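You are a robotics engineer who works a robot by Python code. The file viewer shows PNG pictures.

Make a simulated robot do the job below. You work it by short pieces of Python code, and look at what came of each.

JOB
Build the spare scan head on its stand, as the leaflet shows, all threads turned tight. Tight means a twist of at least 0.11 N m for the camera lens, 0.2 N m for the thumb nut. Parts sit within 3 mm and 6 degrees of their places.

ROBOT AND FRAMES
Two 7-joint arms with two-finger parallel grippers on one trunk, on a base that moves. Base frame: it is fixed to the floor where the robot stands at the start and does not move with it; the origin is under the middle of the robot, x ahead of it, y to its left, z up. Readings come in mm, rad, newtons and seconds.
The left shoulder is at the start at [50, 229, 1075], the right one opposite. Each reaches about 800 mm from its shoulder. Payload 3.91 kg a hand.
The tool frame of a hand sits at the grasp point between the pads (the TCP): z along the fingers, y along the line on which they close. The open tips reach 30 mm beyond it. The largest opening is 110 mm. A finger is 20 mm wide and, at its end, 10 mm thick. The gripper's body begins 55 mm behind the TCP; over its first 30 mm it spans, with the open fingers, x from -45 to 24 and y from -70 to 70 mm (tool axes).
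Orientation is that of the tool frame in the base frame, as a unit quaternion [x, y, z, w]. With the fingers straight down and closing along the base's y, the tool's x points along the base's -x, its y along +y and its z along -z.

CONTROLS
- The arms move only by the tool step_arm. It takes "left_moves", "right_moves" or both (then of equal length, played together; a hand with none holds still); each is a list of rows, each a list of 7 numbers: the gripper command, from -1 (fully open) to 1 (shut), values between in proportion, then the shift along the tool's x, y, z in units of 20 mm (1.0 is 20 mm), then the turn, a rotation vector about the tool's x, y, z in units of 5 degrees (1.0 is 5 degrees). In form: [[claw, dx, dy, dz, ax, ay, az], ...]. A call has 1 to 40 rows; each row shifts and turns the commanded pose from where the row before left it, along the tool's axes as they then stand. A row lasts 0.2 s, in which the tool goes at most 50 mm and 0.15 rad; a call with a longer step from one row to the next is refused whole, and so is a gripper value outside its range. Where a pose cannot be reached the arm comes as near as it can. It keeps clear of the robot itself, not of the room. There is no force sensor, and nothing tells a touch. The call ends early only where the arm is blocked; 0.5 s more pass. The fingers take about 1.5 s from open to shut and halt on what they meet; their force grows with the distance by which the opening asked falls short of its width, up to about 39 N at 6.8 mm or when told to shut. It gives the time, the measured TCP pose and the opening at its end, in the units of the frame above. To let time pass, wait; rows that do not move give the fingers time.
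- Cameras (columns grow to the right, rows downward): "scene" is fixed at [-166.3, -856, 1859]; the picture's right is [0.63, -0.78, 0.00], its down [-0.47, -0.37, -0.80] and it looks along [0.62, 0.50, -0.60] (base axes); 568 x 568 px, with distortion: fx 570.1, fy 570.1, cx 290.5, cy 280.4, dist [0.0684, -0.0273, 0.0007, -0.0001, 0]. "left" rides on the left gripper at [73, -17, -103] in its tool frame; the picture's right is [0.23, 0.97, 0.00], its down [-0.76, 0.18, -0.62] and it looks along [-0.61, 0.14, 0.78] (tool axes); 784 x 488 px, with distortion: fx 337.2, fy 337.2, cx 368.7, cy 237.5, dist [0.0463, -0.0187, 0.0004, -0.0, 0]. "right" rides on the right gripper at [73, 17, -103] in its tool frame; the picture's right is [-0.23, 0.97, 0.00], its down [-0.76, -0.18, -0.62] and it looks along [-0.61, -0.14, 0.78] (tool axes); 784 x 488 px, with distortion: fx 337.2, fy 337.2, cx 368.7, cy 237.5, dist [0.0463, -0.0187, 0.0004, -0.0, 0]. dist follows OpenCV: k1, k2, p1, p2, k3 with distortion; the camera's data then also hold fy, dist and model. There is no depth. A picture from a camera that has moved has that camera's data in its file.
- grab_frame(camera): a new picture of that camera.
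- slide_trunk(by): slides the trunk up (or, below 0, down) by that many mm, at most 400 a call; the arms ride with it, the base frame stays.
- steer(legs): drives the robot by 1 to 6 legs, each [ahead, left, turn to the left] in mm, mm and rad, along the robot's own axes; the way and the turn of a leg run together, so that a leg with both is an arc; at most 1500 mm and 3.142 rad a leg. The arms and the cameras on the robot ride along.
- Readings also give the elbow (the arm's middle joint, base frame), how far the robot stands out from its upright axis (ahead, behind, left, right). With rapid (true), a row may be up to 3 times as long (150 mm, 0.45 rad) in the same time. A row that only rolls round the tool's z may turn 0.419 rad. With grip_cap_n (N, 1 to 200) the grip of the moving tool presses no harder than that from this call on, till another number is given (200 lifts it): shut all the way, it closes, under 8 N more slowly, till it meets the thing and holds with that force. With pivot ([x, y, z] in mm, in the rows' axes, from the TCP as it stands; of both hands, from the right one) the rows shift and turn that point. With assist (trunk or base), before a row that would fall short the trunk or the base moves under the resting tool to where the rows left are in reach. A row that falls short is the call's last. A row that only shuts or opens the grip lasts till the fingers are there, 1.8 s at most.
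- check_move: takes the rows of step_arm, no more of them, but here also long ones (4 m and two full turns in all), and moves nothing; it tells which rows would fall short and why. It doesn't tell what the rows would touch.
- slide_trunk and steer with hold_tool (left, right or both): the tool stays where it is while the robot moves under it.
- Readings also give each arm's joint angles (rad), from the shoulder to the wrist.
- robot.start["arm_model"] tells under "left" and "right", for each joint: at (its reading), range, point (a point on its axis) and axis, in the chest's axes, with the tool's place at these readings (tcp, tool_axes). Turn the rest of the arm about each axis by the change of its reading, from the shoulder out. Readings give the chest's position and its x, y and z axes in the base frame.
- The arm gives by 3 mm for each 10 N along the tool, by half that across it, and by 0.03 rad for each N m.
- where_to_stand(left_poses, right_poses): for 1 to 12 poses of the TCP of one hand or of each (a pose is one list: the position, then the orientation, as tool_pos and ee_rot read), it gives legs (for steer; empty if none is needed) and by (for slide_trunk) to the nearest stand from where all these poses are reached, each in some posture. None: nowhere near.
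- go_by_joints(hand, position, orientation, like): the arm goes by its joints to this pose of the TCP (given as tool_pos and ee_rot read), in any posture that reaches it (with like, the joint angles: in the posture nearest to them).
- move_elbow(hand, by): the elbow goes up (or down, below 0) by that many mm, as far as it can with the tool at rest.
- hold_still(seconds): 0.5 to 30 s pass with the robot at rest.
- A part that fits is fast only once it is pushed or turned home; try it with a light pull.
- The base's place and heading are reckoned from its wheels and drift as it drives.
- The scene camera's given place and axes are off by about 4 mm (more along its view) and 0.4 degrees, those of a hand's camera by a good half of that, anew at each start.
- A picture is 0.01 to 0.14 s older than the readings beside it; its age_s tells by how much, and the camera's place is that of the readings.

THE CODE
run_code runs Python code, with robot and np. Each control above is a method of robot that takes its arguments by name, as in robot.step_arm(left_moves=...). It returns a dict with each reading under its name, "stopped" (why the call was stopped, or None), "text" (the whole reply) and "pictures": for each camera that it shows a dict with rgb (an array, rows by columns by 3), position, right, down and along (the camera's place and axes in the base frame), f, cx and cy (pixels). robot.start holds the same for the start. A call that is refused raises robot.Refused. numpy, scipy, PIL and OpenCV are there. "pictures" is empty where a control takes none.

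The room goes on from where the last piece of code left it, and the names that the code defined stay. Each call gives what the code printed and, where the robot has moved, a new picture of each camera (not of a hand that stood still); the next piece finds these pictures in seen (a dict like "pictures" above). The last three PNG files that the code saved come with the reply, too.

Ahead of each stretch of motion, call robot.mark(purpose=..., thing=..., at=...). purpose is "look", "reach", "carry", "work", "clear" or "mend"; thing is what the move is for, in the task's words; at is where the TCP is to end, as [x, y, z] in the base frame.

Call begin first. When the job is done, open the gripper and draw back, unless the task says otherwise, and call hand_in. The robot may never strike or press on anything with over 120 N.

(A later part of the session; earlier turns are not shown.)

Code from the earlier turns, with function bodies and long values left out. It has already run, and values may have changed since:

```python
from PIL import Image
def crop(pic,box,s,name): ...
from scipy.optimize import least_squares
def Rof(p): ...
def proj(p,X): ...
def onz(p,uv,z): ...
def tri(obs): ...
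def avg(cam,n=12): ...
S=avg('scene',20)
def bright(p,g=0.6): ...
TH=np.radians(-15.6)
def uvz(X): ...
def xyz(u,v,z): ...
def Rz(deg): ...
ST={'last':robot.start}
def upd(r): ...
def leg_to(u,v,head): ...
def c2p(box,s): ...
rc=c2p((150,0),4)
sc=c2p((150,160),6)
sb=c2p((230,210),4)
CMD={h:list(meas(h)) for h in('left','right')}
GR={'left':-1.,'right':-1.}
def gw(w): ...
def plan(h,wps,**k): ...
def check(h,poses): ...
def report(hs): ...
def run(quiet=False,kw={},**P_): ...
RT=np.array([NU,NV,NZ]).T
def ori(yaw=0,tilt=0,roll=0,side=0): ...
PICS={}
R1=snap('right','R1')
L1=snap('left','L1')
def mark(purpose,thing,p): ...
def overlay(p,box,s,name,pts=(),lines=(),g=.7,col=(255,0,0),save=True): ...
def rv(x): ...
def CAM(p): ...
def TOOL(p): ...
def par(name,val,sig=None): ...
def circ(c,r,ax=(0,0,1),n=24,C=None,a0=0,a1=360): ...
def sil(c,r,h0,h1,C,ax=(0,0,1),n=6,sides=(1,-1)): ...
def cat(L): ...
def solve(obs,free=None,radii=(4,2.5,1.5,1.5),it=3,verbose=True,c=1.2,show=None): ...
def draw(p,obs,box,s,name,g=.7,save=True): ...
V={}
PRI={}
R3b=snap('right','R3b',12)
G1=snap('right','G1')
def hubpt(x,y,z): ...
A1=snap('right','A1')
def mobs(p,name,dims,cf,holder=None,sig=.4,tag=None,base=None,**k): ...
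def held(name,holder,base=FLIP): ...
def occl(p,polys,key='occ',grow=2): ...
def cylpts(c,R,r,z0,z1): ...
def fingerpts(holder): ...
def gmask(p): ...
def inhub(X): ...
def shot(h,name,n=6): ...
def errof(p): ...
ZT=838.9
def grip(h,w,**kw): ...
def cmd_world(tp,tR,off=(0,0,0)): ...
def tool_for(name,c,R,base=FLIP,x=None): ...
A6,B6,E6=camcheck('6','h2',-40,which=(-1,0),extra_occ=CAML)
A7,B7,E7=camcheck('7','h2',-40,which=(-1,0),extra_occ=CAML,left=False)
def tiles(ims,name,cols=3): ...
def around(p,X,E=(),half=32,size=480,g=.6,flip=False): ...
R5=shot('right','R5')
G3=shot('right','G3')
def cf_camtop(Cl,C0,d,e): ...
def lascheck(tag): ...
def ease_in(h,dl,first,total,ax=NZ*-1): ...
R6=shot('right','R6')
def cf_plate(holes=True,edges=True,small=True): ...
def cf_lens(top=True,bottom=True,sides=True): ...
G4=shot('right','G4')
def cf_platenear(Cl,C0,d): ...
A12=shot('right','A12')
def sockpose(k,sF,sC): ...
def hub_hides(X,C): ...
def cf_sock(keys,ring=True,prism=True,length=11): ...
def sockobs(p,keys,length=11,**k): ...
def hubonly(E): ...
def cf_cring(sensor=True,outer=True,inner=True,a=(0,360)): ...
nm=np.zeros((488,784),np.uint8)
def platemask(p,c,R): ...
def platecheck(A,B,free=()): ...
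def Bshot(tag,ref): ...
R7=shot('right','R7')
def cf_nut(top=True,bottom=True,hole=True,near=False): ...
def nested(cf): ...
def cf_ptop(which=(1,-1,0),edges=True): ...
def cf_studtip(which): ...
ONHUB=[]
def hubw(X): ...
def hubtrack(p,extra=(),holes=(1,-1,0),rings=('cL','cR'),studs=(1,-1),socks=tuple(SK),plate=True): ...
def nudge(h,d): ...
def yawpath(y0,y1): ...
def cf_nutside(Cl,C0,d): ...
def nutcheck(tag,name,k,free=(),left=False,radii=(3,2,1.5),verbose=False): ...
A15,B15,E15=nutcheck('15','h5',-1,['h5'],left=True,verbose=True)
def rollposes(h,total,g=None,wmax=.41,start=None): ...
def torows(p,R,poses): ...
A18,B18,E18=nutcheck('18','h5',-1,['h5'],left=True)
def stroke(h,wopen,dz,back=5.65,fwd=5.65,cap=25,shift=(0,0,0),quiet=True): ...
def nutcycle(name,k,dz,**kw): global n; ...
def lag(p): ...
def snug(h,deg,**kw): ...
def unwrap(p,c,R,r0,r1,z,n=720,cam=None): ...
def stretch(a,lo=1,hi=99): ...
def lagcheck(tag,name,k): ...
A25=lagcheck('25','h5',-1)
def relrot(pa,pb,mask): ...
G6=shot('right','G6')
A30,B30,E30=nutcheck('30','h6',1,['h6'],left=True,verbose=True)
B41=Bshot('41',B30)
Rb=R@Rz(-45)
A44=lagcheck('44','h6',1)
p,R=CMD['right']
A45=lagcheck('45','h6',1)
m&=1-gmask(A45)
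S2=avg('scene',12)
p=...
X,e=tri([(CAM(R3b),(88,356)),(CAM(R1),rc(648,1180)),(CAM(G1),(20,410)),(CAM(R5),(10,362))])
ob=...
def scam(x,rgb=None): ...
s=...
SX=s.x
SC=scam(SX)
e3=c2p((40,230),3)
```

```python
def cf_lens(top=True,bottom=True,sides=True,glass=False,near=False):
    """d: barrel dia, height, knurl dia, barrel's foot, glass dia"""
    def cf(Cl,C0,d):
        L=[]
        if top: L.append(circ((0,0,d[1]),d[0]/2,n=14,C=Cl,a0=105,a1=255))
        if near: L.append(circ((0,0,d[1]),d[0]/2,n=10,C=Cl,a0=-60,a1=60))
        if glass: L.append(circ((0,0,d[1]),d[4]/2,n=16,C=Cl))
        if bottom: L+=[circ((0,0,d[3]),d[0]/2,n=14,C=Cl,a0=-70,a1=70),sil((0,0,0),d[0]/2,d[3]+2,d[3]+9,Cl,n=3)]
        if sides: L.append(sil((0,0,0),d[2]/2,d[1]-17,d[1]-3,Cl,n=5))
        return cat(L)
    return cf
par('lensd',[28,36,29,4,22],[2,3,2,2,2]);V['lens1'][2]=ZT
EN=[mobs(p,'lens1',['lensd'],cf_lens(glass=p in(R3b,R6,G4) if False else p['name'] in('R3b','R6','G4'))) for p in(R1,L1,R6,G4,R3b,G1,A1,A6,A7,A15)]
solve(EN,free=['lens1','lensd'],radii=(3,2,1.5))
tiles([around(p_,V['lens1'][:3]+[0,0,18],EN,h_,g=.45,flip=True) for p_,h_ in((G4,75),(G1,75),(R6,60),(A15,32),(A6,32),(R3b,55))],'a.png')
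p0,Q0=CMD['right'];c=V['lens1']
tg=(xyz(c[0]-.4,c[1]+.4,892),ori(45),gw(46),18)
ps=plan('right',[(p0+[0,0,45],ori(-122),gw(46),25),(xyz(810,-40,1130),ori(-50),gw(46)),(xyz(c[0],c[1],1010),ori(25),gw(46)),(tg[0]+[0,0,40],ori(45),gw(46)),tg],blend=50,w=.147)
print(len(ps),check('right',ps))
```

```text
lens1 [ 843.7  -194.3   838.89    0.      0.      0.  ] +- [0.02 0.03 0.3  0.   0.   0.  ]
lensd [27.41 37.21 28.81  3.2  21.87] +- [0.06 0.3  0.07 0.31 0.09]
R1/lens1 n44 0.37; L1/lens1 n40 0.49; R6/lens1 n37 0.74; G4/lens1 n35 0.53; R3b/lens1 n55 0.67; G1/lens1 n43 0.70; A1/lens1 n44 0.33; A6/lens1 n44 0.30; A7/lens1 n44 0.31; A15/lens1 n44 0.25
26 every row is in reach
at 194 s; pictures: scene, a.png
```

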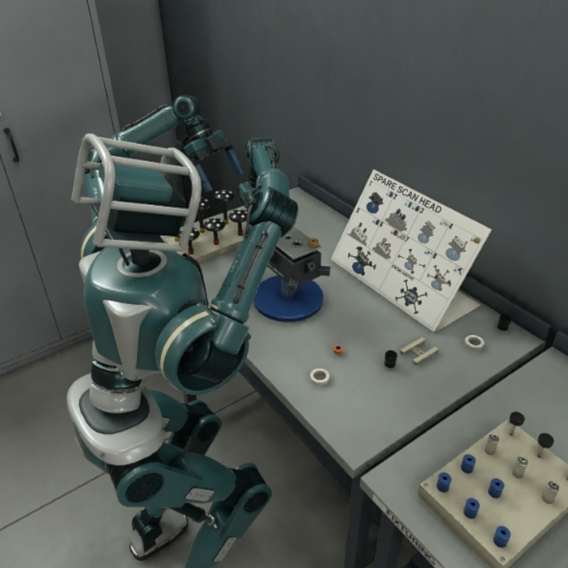

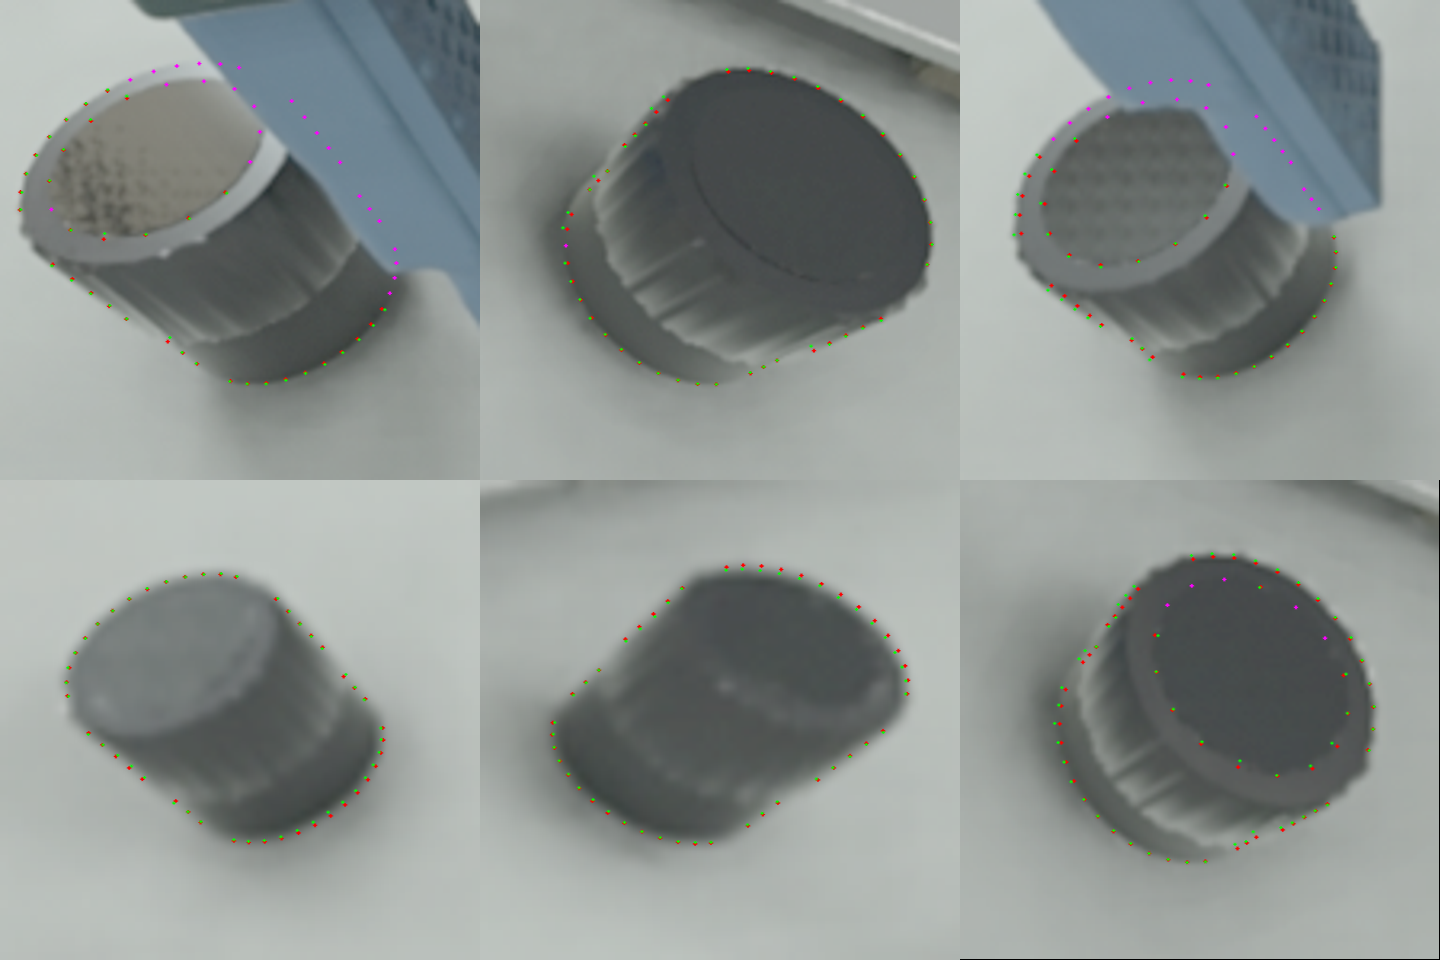

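```python
mark('reach','camera lens',tg[0])
run(right=ps+ps[-1:])
G7=shot('right','G7');Eg=[mobs(G7,'lens1',['lensd'],cf_lens(glass=True))]
solve(Eg,free=['d_G7'],radii=(4,2,1.5))
tp,tR=TOOL(G7);x=tR.T@(V['lens1'][:3]-tp);print('in tool',x,*errof(G7))
tiles([around(G7,V['lens1'][:3]+[0,0,18],Eg,70,800,g=.5)],'a.png')
```

```text
right t 199.6 uvz [ 841.9  -193.32  891.2 ] err [-1.4   0.58 -0.8 ] rot err deg [ 0.    0.   -0.03] w 46.0 q [1.904, 0.906, -2.011, 1.606, 1.773, -1.393, -0.15] elbow [ 595.51 -355.76 1130.8 ] chest z 1071.7
d_G7 [ 0.58 -0.29 -0.38  0.01 -0.04 -0.  ] +- [0.13 0.09 0.21 0.07 0.07 0.08]
G7/lens1 n58 0.48
in tool [-1.05 -0.24 52.14] [-0.52 -1.02 -0.97] [ 0.06 -0.   -0.02]
at 200 s; pictures: scene, right, a.png
```

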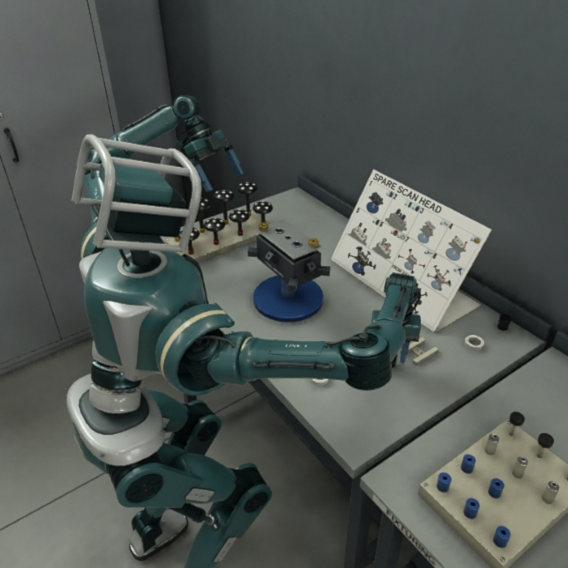

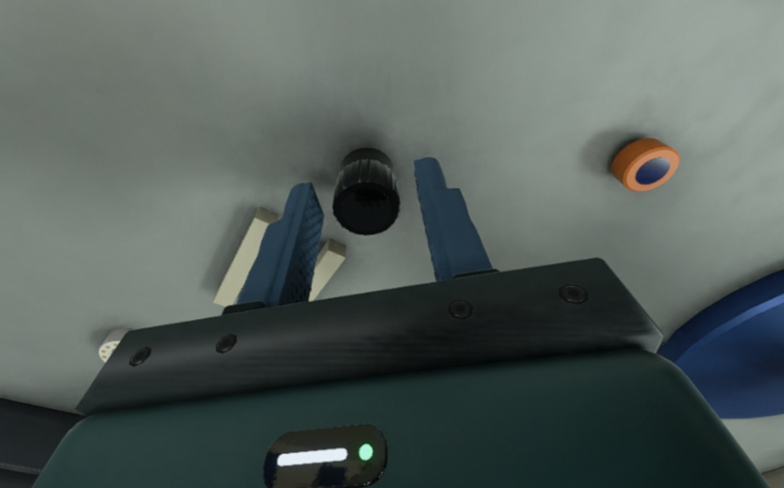

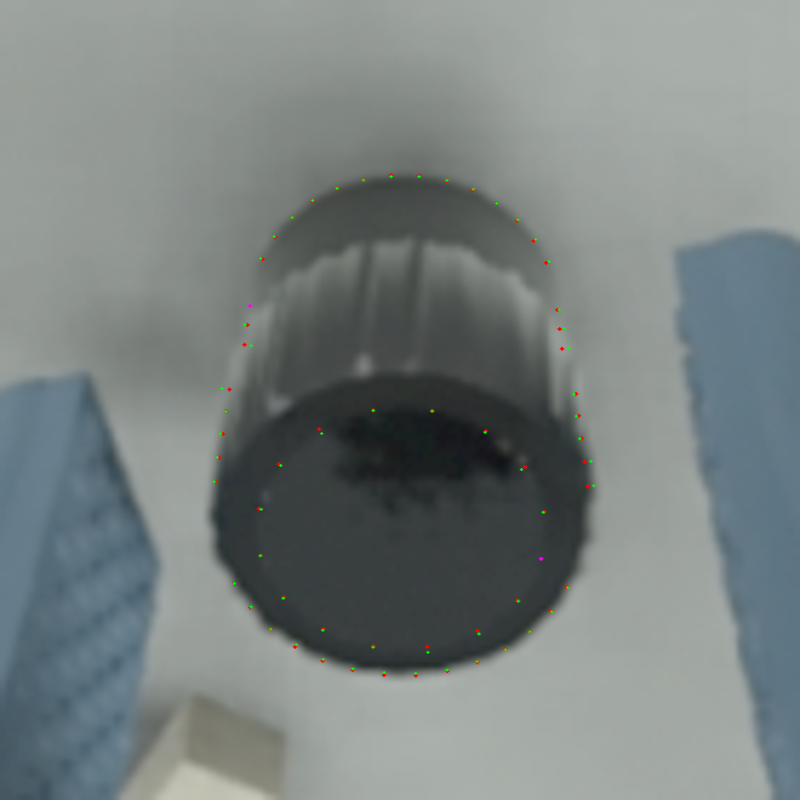

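```python
p,R=CMD['right'];p=p+R@np.array([-1.,-.1,0])
run(right=[(p,R,GR['right']),(p,R,1)],quiet=True);print(ST['last']['right_width'])
par('h7',[x[0]+1,0,x[2],0,0,0],[.7,.3,.3,.3,.5,1e-5])
p1,Q1=cmd_world(*tool_for('h7',hubpt(-.2,40,25),Rz(228)),off=(0,.45,-.4))
p0,Q0=CMD['right']
ps=plan('right',[(p0+[0,0,60],ori(55),1,30),(xyz(820,-60,1135),ori(130),1),(p1+[0,0,38],ori(222),1),(p1,Q1,1,16)],blend=55,w=.147);ps+=[ps[-1]]*2
t=check('right',ps);print(len(ps),t);assert 'every row' in t
mark('carry','camera lens',p1-[0,0,6])
run(right=ps)
def lenscheck(tag,name,y,free=(),left=None,radii=(3,2,1.5),verbose=False):
    A=shot('right','A'+tag);c,R=held(name,A);N=[cylpts(c,R,14.5,0,37.5)];k=1 if y>0 else -1
    other=() if ST.get('lenses',0) else (('cR',) if k>0 else ('cL',));holes=(0,-k) if other else (0,)
    E=hubtrack(A,N,studs=(),rings=other,holes=holes)+[mobs(A,name,['lensd'],cf_lens(),A)]
    fr=['d_A'+tag]+list(free);B=None
    if left is not None:
        B=Bshot(tag,left);E+=hubtrack(B,N+fingerpts(A),holes=(),rings=(),studs=());fr+=['d_B'+tag]
        E+=[mobs(B,name,['lensd'],cf_lens(top=False),A,occ=occl(B,fingerpts(A)+[hubw(x) for x in ONHUB],key=None))]
    solve(E,free=fr,radii=radii,verbose=verbose)
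    c,R=held(name,A);print(tag,'lens vs mount',inhub(c)-[0,y,0],'in hand',V[name],'err',*errof(A),'lag %.2f'%lag(A),'w',A['w'],'q7',A['q'][6]);return A,B,E
A46,B46,E46=lenscheck('46','h7',40,['h7'],left=B41,verbose=True)
draw(A46,E46,(200,0,660,300),3,'a.png',g=.6);tiles([around(B46,hubpt(0,40,36),E46,36,900,flip=True,g=.7)],'b.png')
```

```text
28.7
28 every row is in reach
right t 206.2 uvz [ 788.31  204.63 1103.8 ] err [-0.43  1.07 -1.11] rot err deg [0.08 0.14 0.1 ] w 28.7 q [2.056, -0.141, -1.52, 0.991, 1.991, -1.806, -2.782] elbow [ 661.96  -57.92 1213.6 ] chest z 1072.0
d_A46 [ 0.03 -0.3   0.01  0.03 -0.03 -0.01] +- [0.1  0.09 0.09 0.04 0.05 0.02]
d_B46 [ 0.72  0.2  -0.42 -0.01  0.03 -0.03] +- [0.22 0.19 0.23 0.04 0.05 0.04]
h7 [ 0.21 -0.04 51.5   0.04  0.44  0.  ] +- [0.11 0.1  0.18 0.23 0.32 0.  ]
A46/plate n13 0.36; A46/cR n20 0.79; A46/sock n88 0.15; A46/sring n32 0.17; A46/h7 n31 0.62; B46/plate n20 0.24; B46/sock n110 0.41; B46/sring n46 0.24; B46/h7 n15 0.51
46 lens vs mount [-0.38  0.72 24.77] in hand [ 0.21 -0.04 51.5   0.04  0.44  0.  ] err [-0.43  0.83 -1.28] [ 0.14 -0.11 -0.21] lag -0.20 w 28.7 q7 -2.782
at 206 s; pictures: scene, right, a.png, b.png
```

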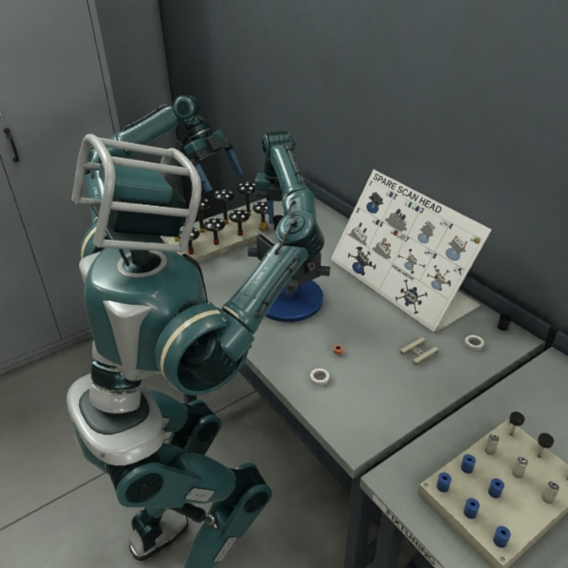

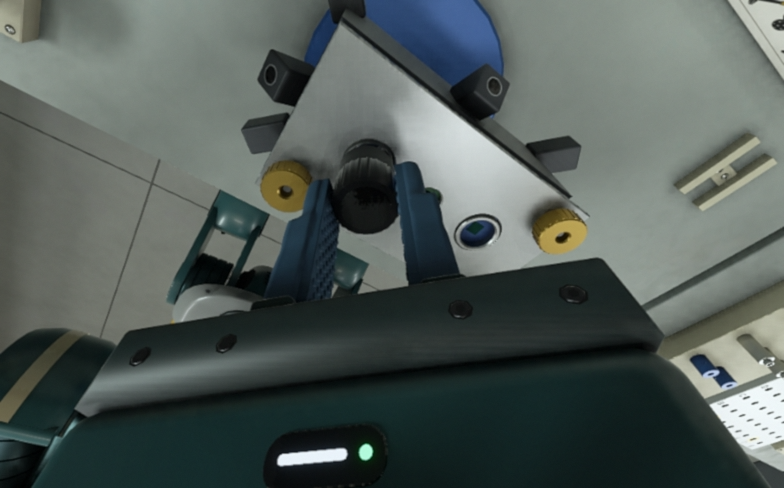

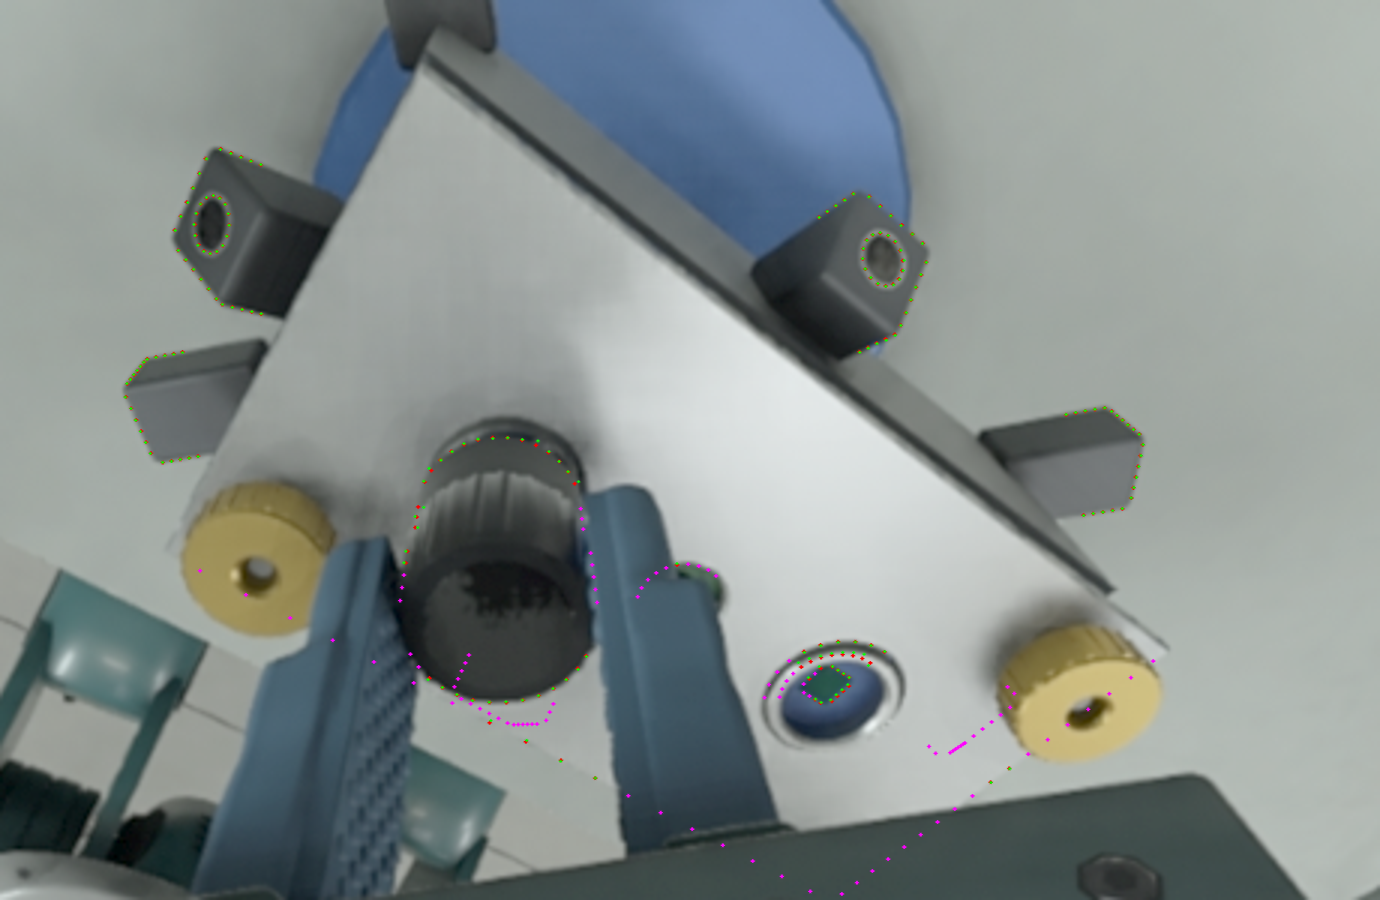

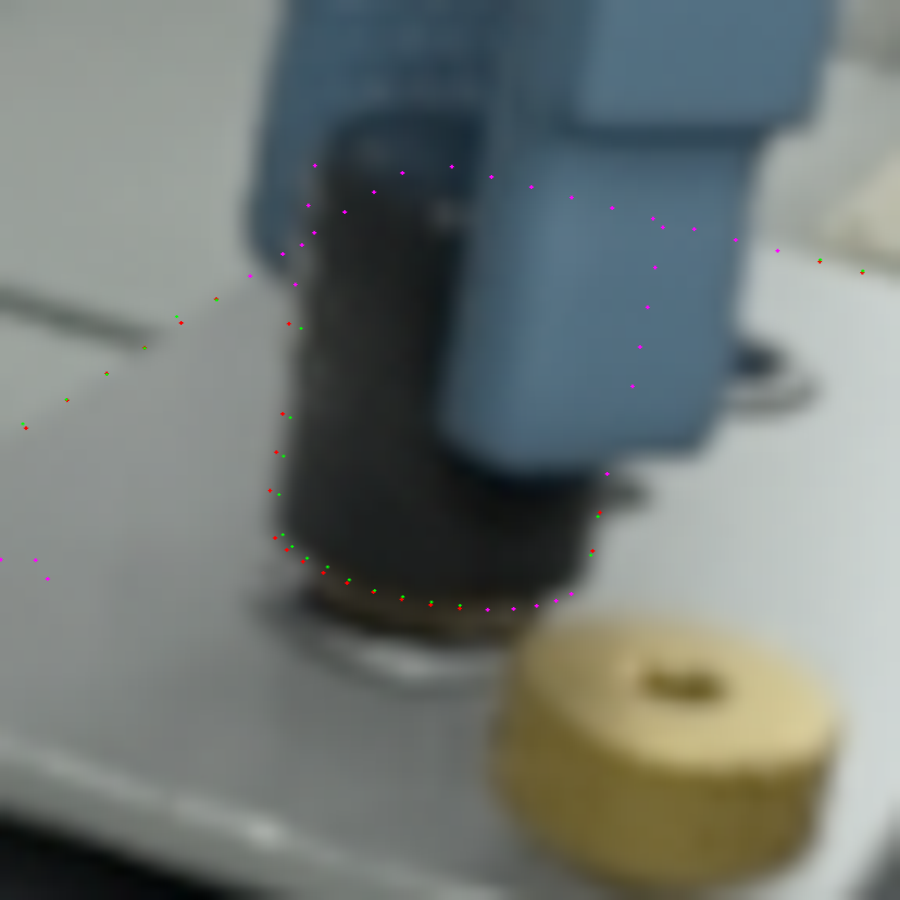

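```python
ease_in('right',xyz(.15,-.65,0),2.8,8.0)
A47,B47,E47=lenscheck('47','h7',40,['h7'],left=B46)
tiles([around(A47,hubpt(0,40,30),E47,70,700,g=.6),around(B47,hubpt(0,40,36),E47,36,700,flip=True,g=.7)],'b.png')
```

```text
right t 207.5 uvz [ 788.54  203.45 1100.5 ] err [-0.36  0.54  3.59] rot err deg [-0.06  0.22  0.24] w 28.7 q [2.049, -0.136, -1.518, 1.002, 1.984, -1.803, -2.777] elbow [ 666.9   -60.38 1211.9 ] chest z 1072.1
47 lens vs mount [-0.3  -0.13 21.  ] in hand [ 0.04 -0.08 52.24 -0.12  0.8   0.  ] err [-0.38  0.76  3.7 ] [ 0.1  -0.14 -0.3 ] lag -0.27 w 28.7 q7 -2.777
at 208 s; pictures: scene, b.png
```

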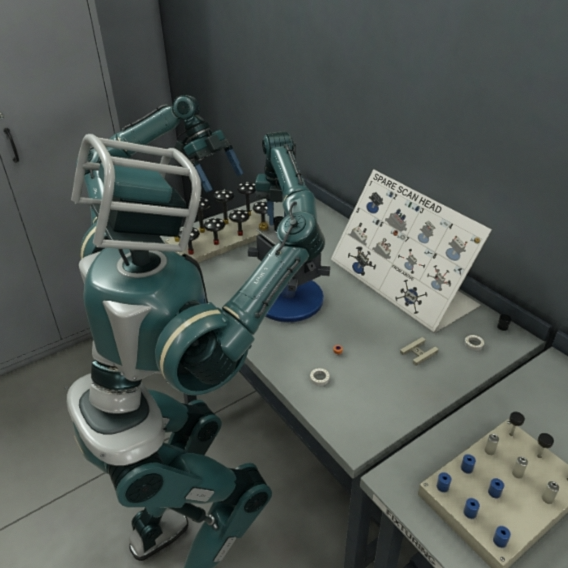

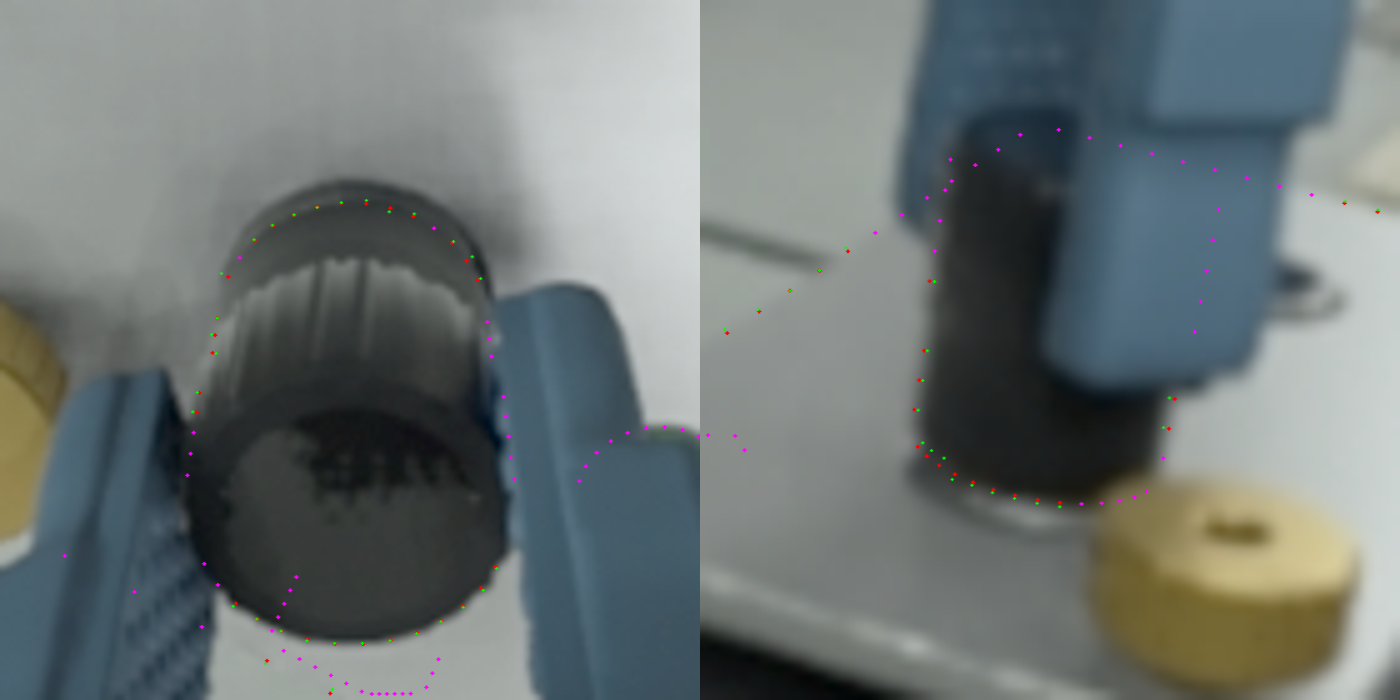

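```python
p,R=CMD['right'];p=p+[0,0,1.3]
mark('work','camera lens',p)
run(right=[(p,R,1)]+rollposes('right',5.8,start=(p,R)))
A48,B48,E48=lenscheck('48','h7',40,['h7'],left=B46)
tiles([around(A48,hubpt(0,40,30),E48,70,700,g=.6),around(B48,hubpt(0,40,36),E48,36,700,flip=True,g=.7)],'b.png')
```

```text
right t 211.3 uvz [ 787.68  202.79 1099.8 ] err [-1.21 -0.11  1.59] rot err deg [-0.02  0.26 -0.07] w 28.7 q [2.346, -0.194, -2.04, 1.011, 2.527, -1.555, 2.824] elbow [ 618.66  -44.88 1279.  ] chest z 1072.7
48 lens vs mount [-0.48 -0.2  20.78] in hand [ 0.21 -0.18 51.92 -0.05  0.65  0.  ] err [-0.47  0.43  1.86] [ 0.2  -0.15  1.19] lag 0.03 w 28.7 q7 2.824
at 211 s; pictures: scene, right, b.png
```

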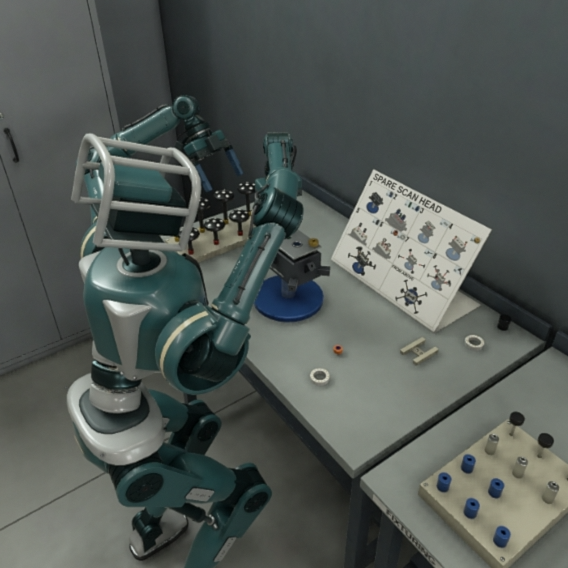

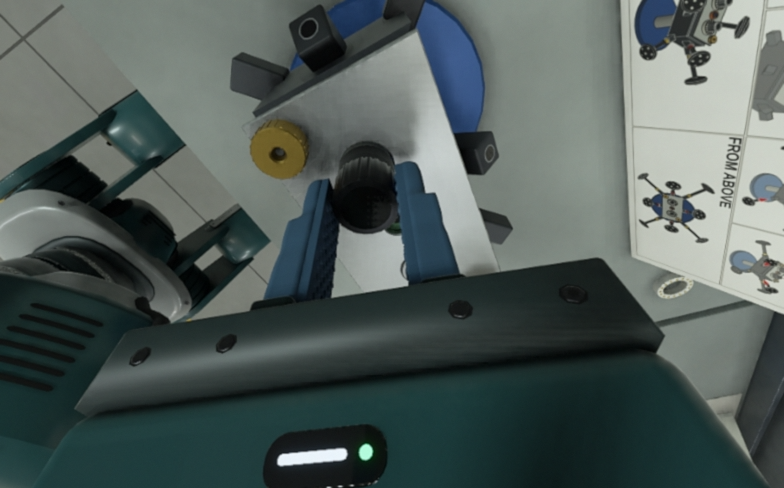

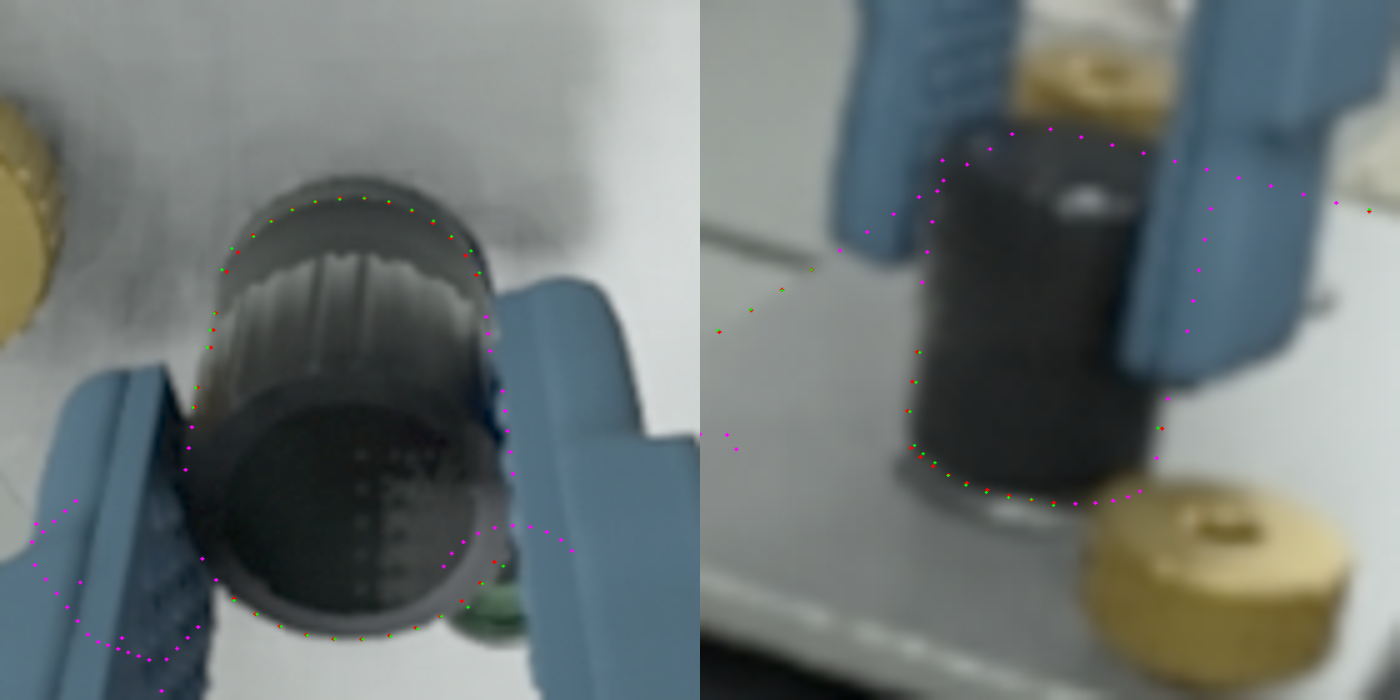

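```python
p,R=CMD['right'];run(right=[(p+[0,0,2],R,1),(p+[0,0,4.2],R,1)])
A49,B49,E49=lenscheck('49','h7',40,['h7'],left=B46)
```

```text
right t 212.0 uvz [ 787.78  202.82 1099.9 ] err [-1.12 -0.09 -2.51] rot err deg [ 0.04  0.16 -0.07] w 28.7 q [2.346, -0.195, -2.039, 1.011, 2.527, -1.559, 2.826] elbow [ 618.66  -44.88 1279.  ] chest z 1072.5
49 lens vs mount [-0.45 -0.16 20.62] in hand [ 0.2  -0.16 51.92 -0.    0.68  0.  ] err [-0.44  0.58 -2.51] [ 0.09 -0.13 -0.04] lag 0.01 w 28.7 q7 2.826
at 212 s; pictures: scene
```

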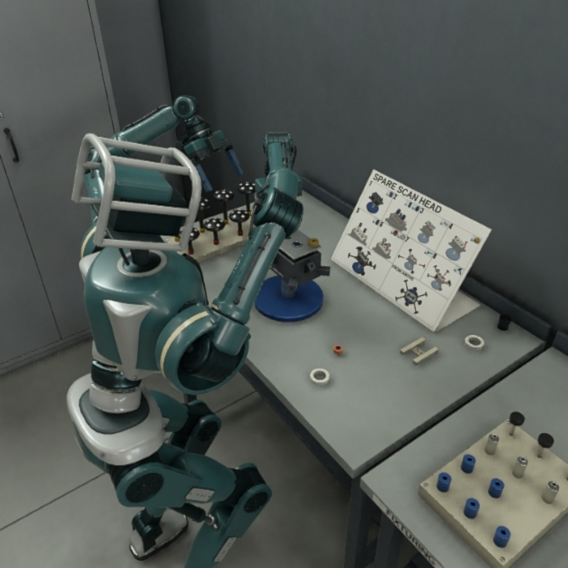

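```python
n=50;PRI['h7'][1][:3]=[.7,.3,2]
def lenscycle(name,y,dz,left,**kw):
    global n
    kw={**dict(back=5.8,fwd=5.8,cap=27),**kw}
    r=stroke('right',37,dz,**kw);PRI[name][0][:3]=V[name][:3]
    A,B,E=lenscheck(str(n),name,y,[name],left=left,radii=(4,2,1.5));n+=1;return A,B,E
for i in range(3):
    A,B,E=lenscycle('h7',40,-2 if i==0 else -.6,B46)
    if lag(A)>.2 or A['w']>29.2 or ST['last']['stopped']: break
tiles([around(PICS['B%d'%k],hubpt(0,40,26),(),22,473,flip=True,g=.7) for k in range(49,n)][-3:]+[stretch(overlay(PICS['A%d'%k],(322,135,410,223),5.37,'',g=.7,save=False)) for k in range(49,n)][-3:],'a.png')
```

```text
50 lens vs mount [-0.29  0.17 20.52] in hand [ 0.78 -0.15 50.82  0.18  0.33  0.  ] err [-0.54  0.45 -1.7 ] [-0.01 -0.25  0.06] lag -0.07 w 28.5 q7 2.834
51 lens vs mount [-0.28  0.34 19.93] in hand [ 1.23 -0.11 50.85  0.17  0.42  0.  ] err [-0.66  0.33 -1.66] [-0.17 -0.21 -0.03] lag -0.03 w 28.6 q7 2.833
52 lens vs mount [ 0.05  0.82 20.15] in hand [ 1.95 -0.06 50.01  0.11  0.33  0.  ] err [-0.42 -0.03 -1.68] [ 0.02 -0.08  0.46] lag 0.50 w 28.9 q7 2.82
at 237 s; pictures: scene, a.png
```

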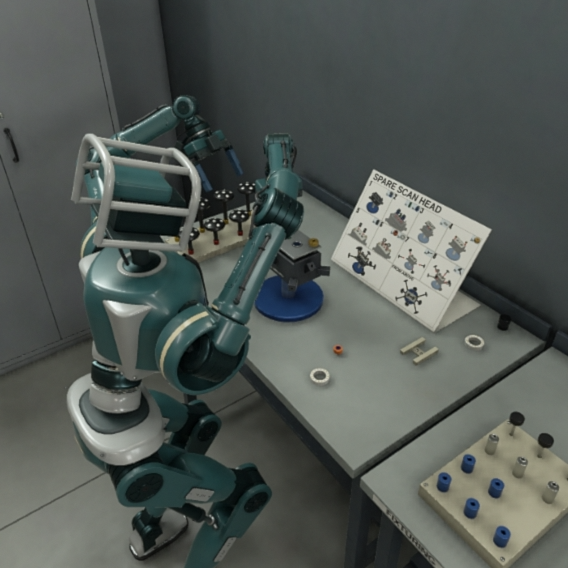

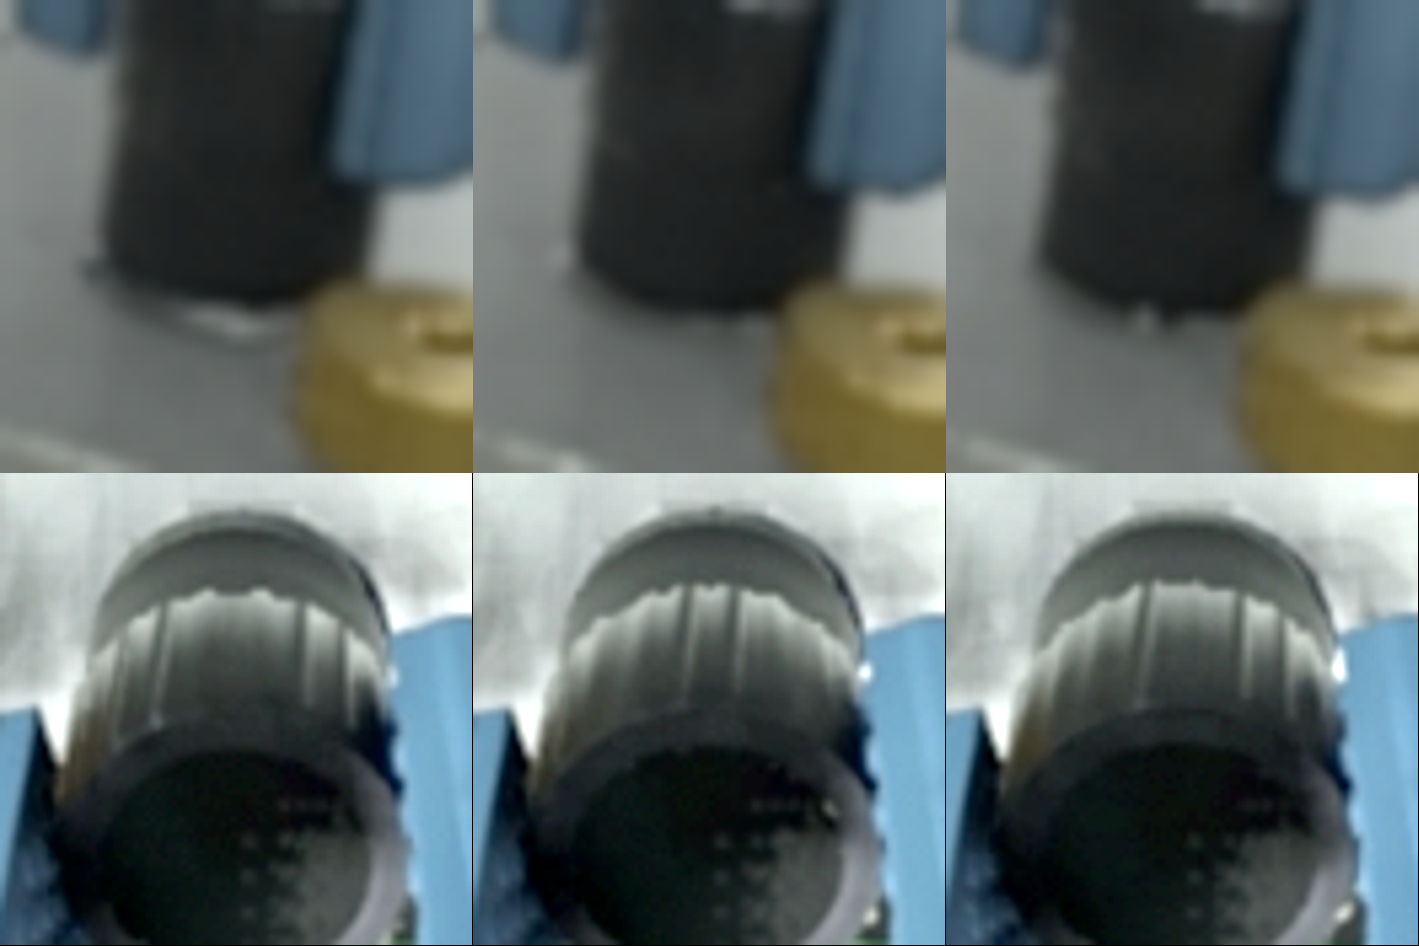

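```python
def spring(h,w,thing,Aprev):
    global n
    mark('clear',thing,CMD[h][0]+[0,0,45])
    p,R=CMD[h];run(**{h:[(p,R,gw(w))]},quiet=True,kw={'grip_cap_n':200})
    A=shot(h,'A%d'%n);n+=1
    m=np.zeros((488,784),np.uint8);m[:400,620:]=1;m[:330,:220]=1;m&=1-gmask(A);m&=1-gmask(Aprev)
    print('lag before %.2f after %.2f'%(lag(Aprev),lag(A)),'turn on release',relrot(Aprev,A,m));return A
A53=spring('right',46,'camera lens',A)
par('lensL',[-.2,40,17,0,0,0],[.3,.3,3,1e-5,1e-5,1e-5])
B53=Bshot('53',B46);N=[hubw(cylpts(np.array([0,40,17.]),np.eye(3),14.5,0,37.5))]
E=hubtrack(A53,N,studs=(),rings=('cR',),holes=(0,-1))+hubtrack(B53,N+fingerpts(A53),holes=(),rings=(),studs=())+[mobs(A53,'hub',['lensL','lensd'],nested(cf_lens(glass=True)),occ=nm),mobs(B53,'hub',['lensL','lensd'],nested(cf_lens()),occ=occl(B53,fingerpts(A53)+[hubw(x) for x in ONHUB],key=None))]
solve(E,free=['d_A53','d_B53','lensL'],radii=(3,2,1.5),show=['lensL'])
tiles([around(A53,hubpt(0,40,30),E,70,700,g=.6),around(B53,hubpt(0,40,36),E,36,700,flip=True,g=.7)],'b.png')
```

```text
lag before 0.50 after -0.11 turn on release (array([-0.09, -0.01,  0.51]), 194, np.float64(0.17389759129958846))
lensL [ 0.03 40.62 20.17  0.    0.    0.  ] +- [0.08 0.11 0.16 0.   0.   0.  ]
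A53/plate n24 0.61; A53/cR n22 0.82; A53/sock n82 0.20; A53/sring n32 0.17; B53/plate n15 0.24; B53/sock n110 0.41; B53/sring n46 0.22; A53/hub n58 0.65; B53/hub n15 0.45
at 238 s; pictures: scene, right, b.png
```

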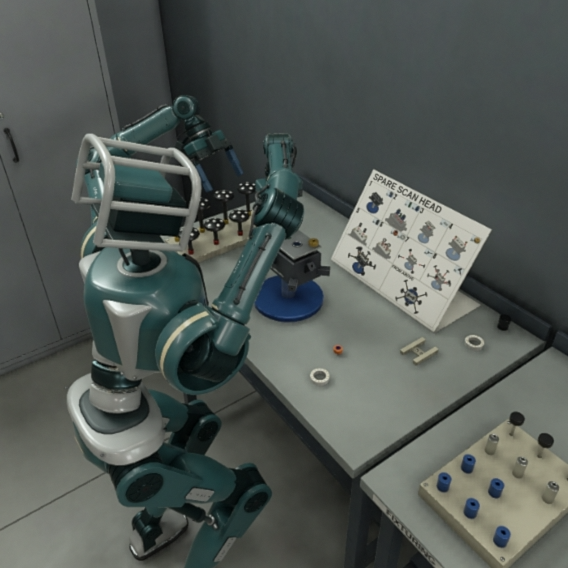

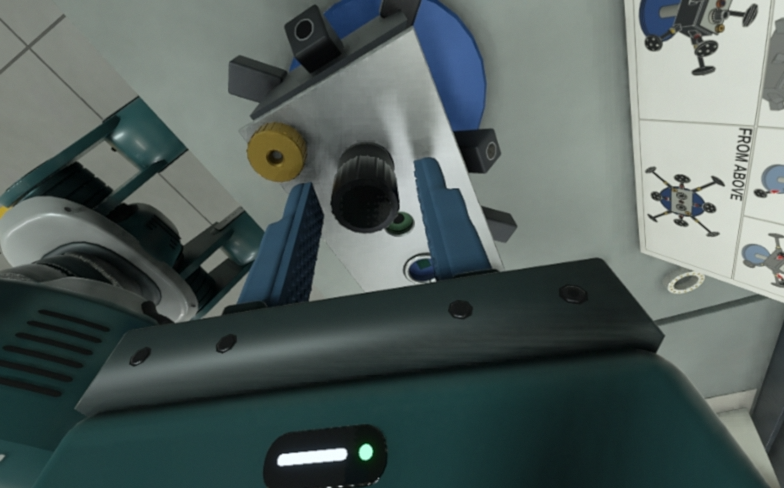

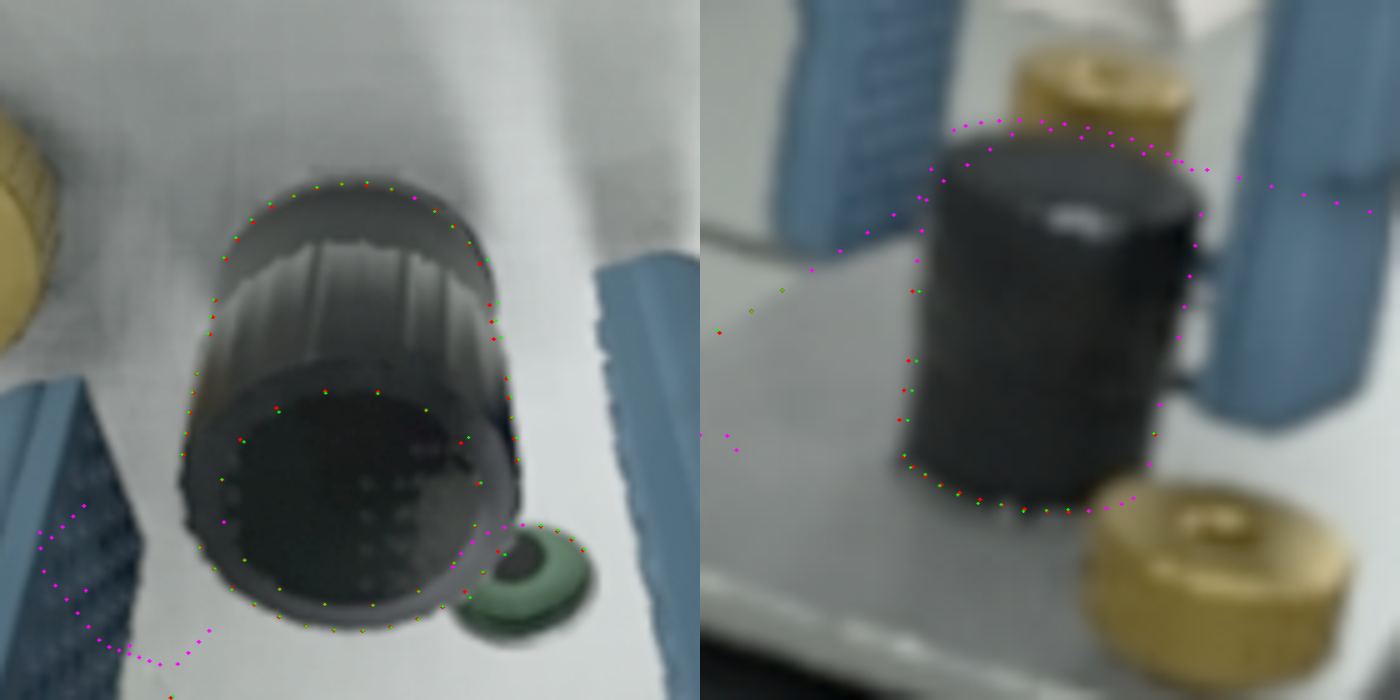

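```python
V['lensL'][:3]=-.1,40.1,19.2
ONHUB.append(cylpts(np.array([0,40,20.]),np.eye(3),14.7,0,37));ST['lenses']=1
p0,Q0=CMD['right'];y0=np.degrees(np.arctan2(*(uvz(-Q0[:,0])[1::-1])));print('yaw',y0)
ps=plan('right',[(p0+[0,0,35],ori(y0+5),gw(46),25),(p0+xyz(0,-40,75),ori(y0+50),gw(46))],w=.147)
run(right=ps)
def drive(u,v,phi,purpose,thing,at):
    b0=ST['last'];leg=leg_to(u,v,TH+np.radians(phi));print('leg',leg)
    mark(purpose,thing,at);r=upd(robot.steer(legs=[leg]))
    def cp(r):
        c=np.array(r['chest position']);a=np.array(r['chest axes']);return c,np.arctan2(a[0][1],a[0][0])
    (c0,t0),(c1,t1)=cp(b0),cp(r);M=Rz(np.degrees(t1-t0));c0[2]=c1[2]=0
    for h in CMD: CMD[h]=[M@(CMD[h][0]-c0)+c1,M@CMD[h][1]]
    k=ST.get('stand',1);ST['stand']=k+1;par('st%d'%(k+1),V['st%d'%k],[10,10,1]);report(('left','right'));print('base',uvz(r['chest position']),np.degrees(t1-TH));return r
r=drive(450,-80,25,'reach','camera lens',xyz(1178,-266,893))
A54=shot('right','A54');B54=shot('left','B54')
E=hubtrack(A54,studs=(),rings=('cR',),holes=(0,-1))+hubtrack(B54,holes=(),rings=(),studs=())
draw(A54,E,(100,0,700,320),2.4,'a.png');draw(B54,E,(100,0,700,320),2.4,'b.png');
```

```text
yaw -104.31552117587748
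right t 240.1 uvz [ 787.16  162.26 1173.4 ] err [-1.73 -0.65 -0.81] rot err deg [-0.07 -0.09  0.13] w 45.7 q [2.342, -0.096, -1.838, 0.92, 2.381, -1.791, 1.948] elbow [ 617.18  -73.43 1281.9 ] chest z 1072.1
leg [62.14577885278445, -202.83730919068148, 0.436060949687467]
STOPPED: stopped in leg 1: the robot was blocked (the scanner: something stands in the base's way); the commanded pose is now the measured one
left t 246.2 uvz [ 687.94  375.95 1150.3 ] err [2.17 0.59 0.3 ] rot err deg [-0.26  0.19  0.08] w 110.1 q [2.482, 1.264, -1.897, 1.723, 2.356, -1.609, -0.689] elbow [ 366.21  493.77 1157.6 ] chest z 1072.2
right t 246.2 uvz [ 816.61  159.79 1172.4 ] err [-0.63  0.48 -1.81] rot err deg [0.   0.   0.18] w 45.7 q [2.342, -0.096, -1.84, 0.92, 2.381, -1.791, 1.95] elbow [ 736.77 -116.87 1284.8 ] chest z 1072.2
base [ 417.06  -36.8  1072.2 ] 18.982273263289727
at 246 s; pictures: scene, right, left, a.png, b.png
```

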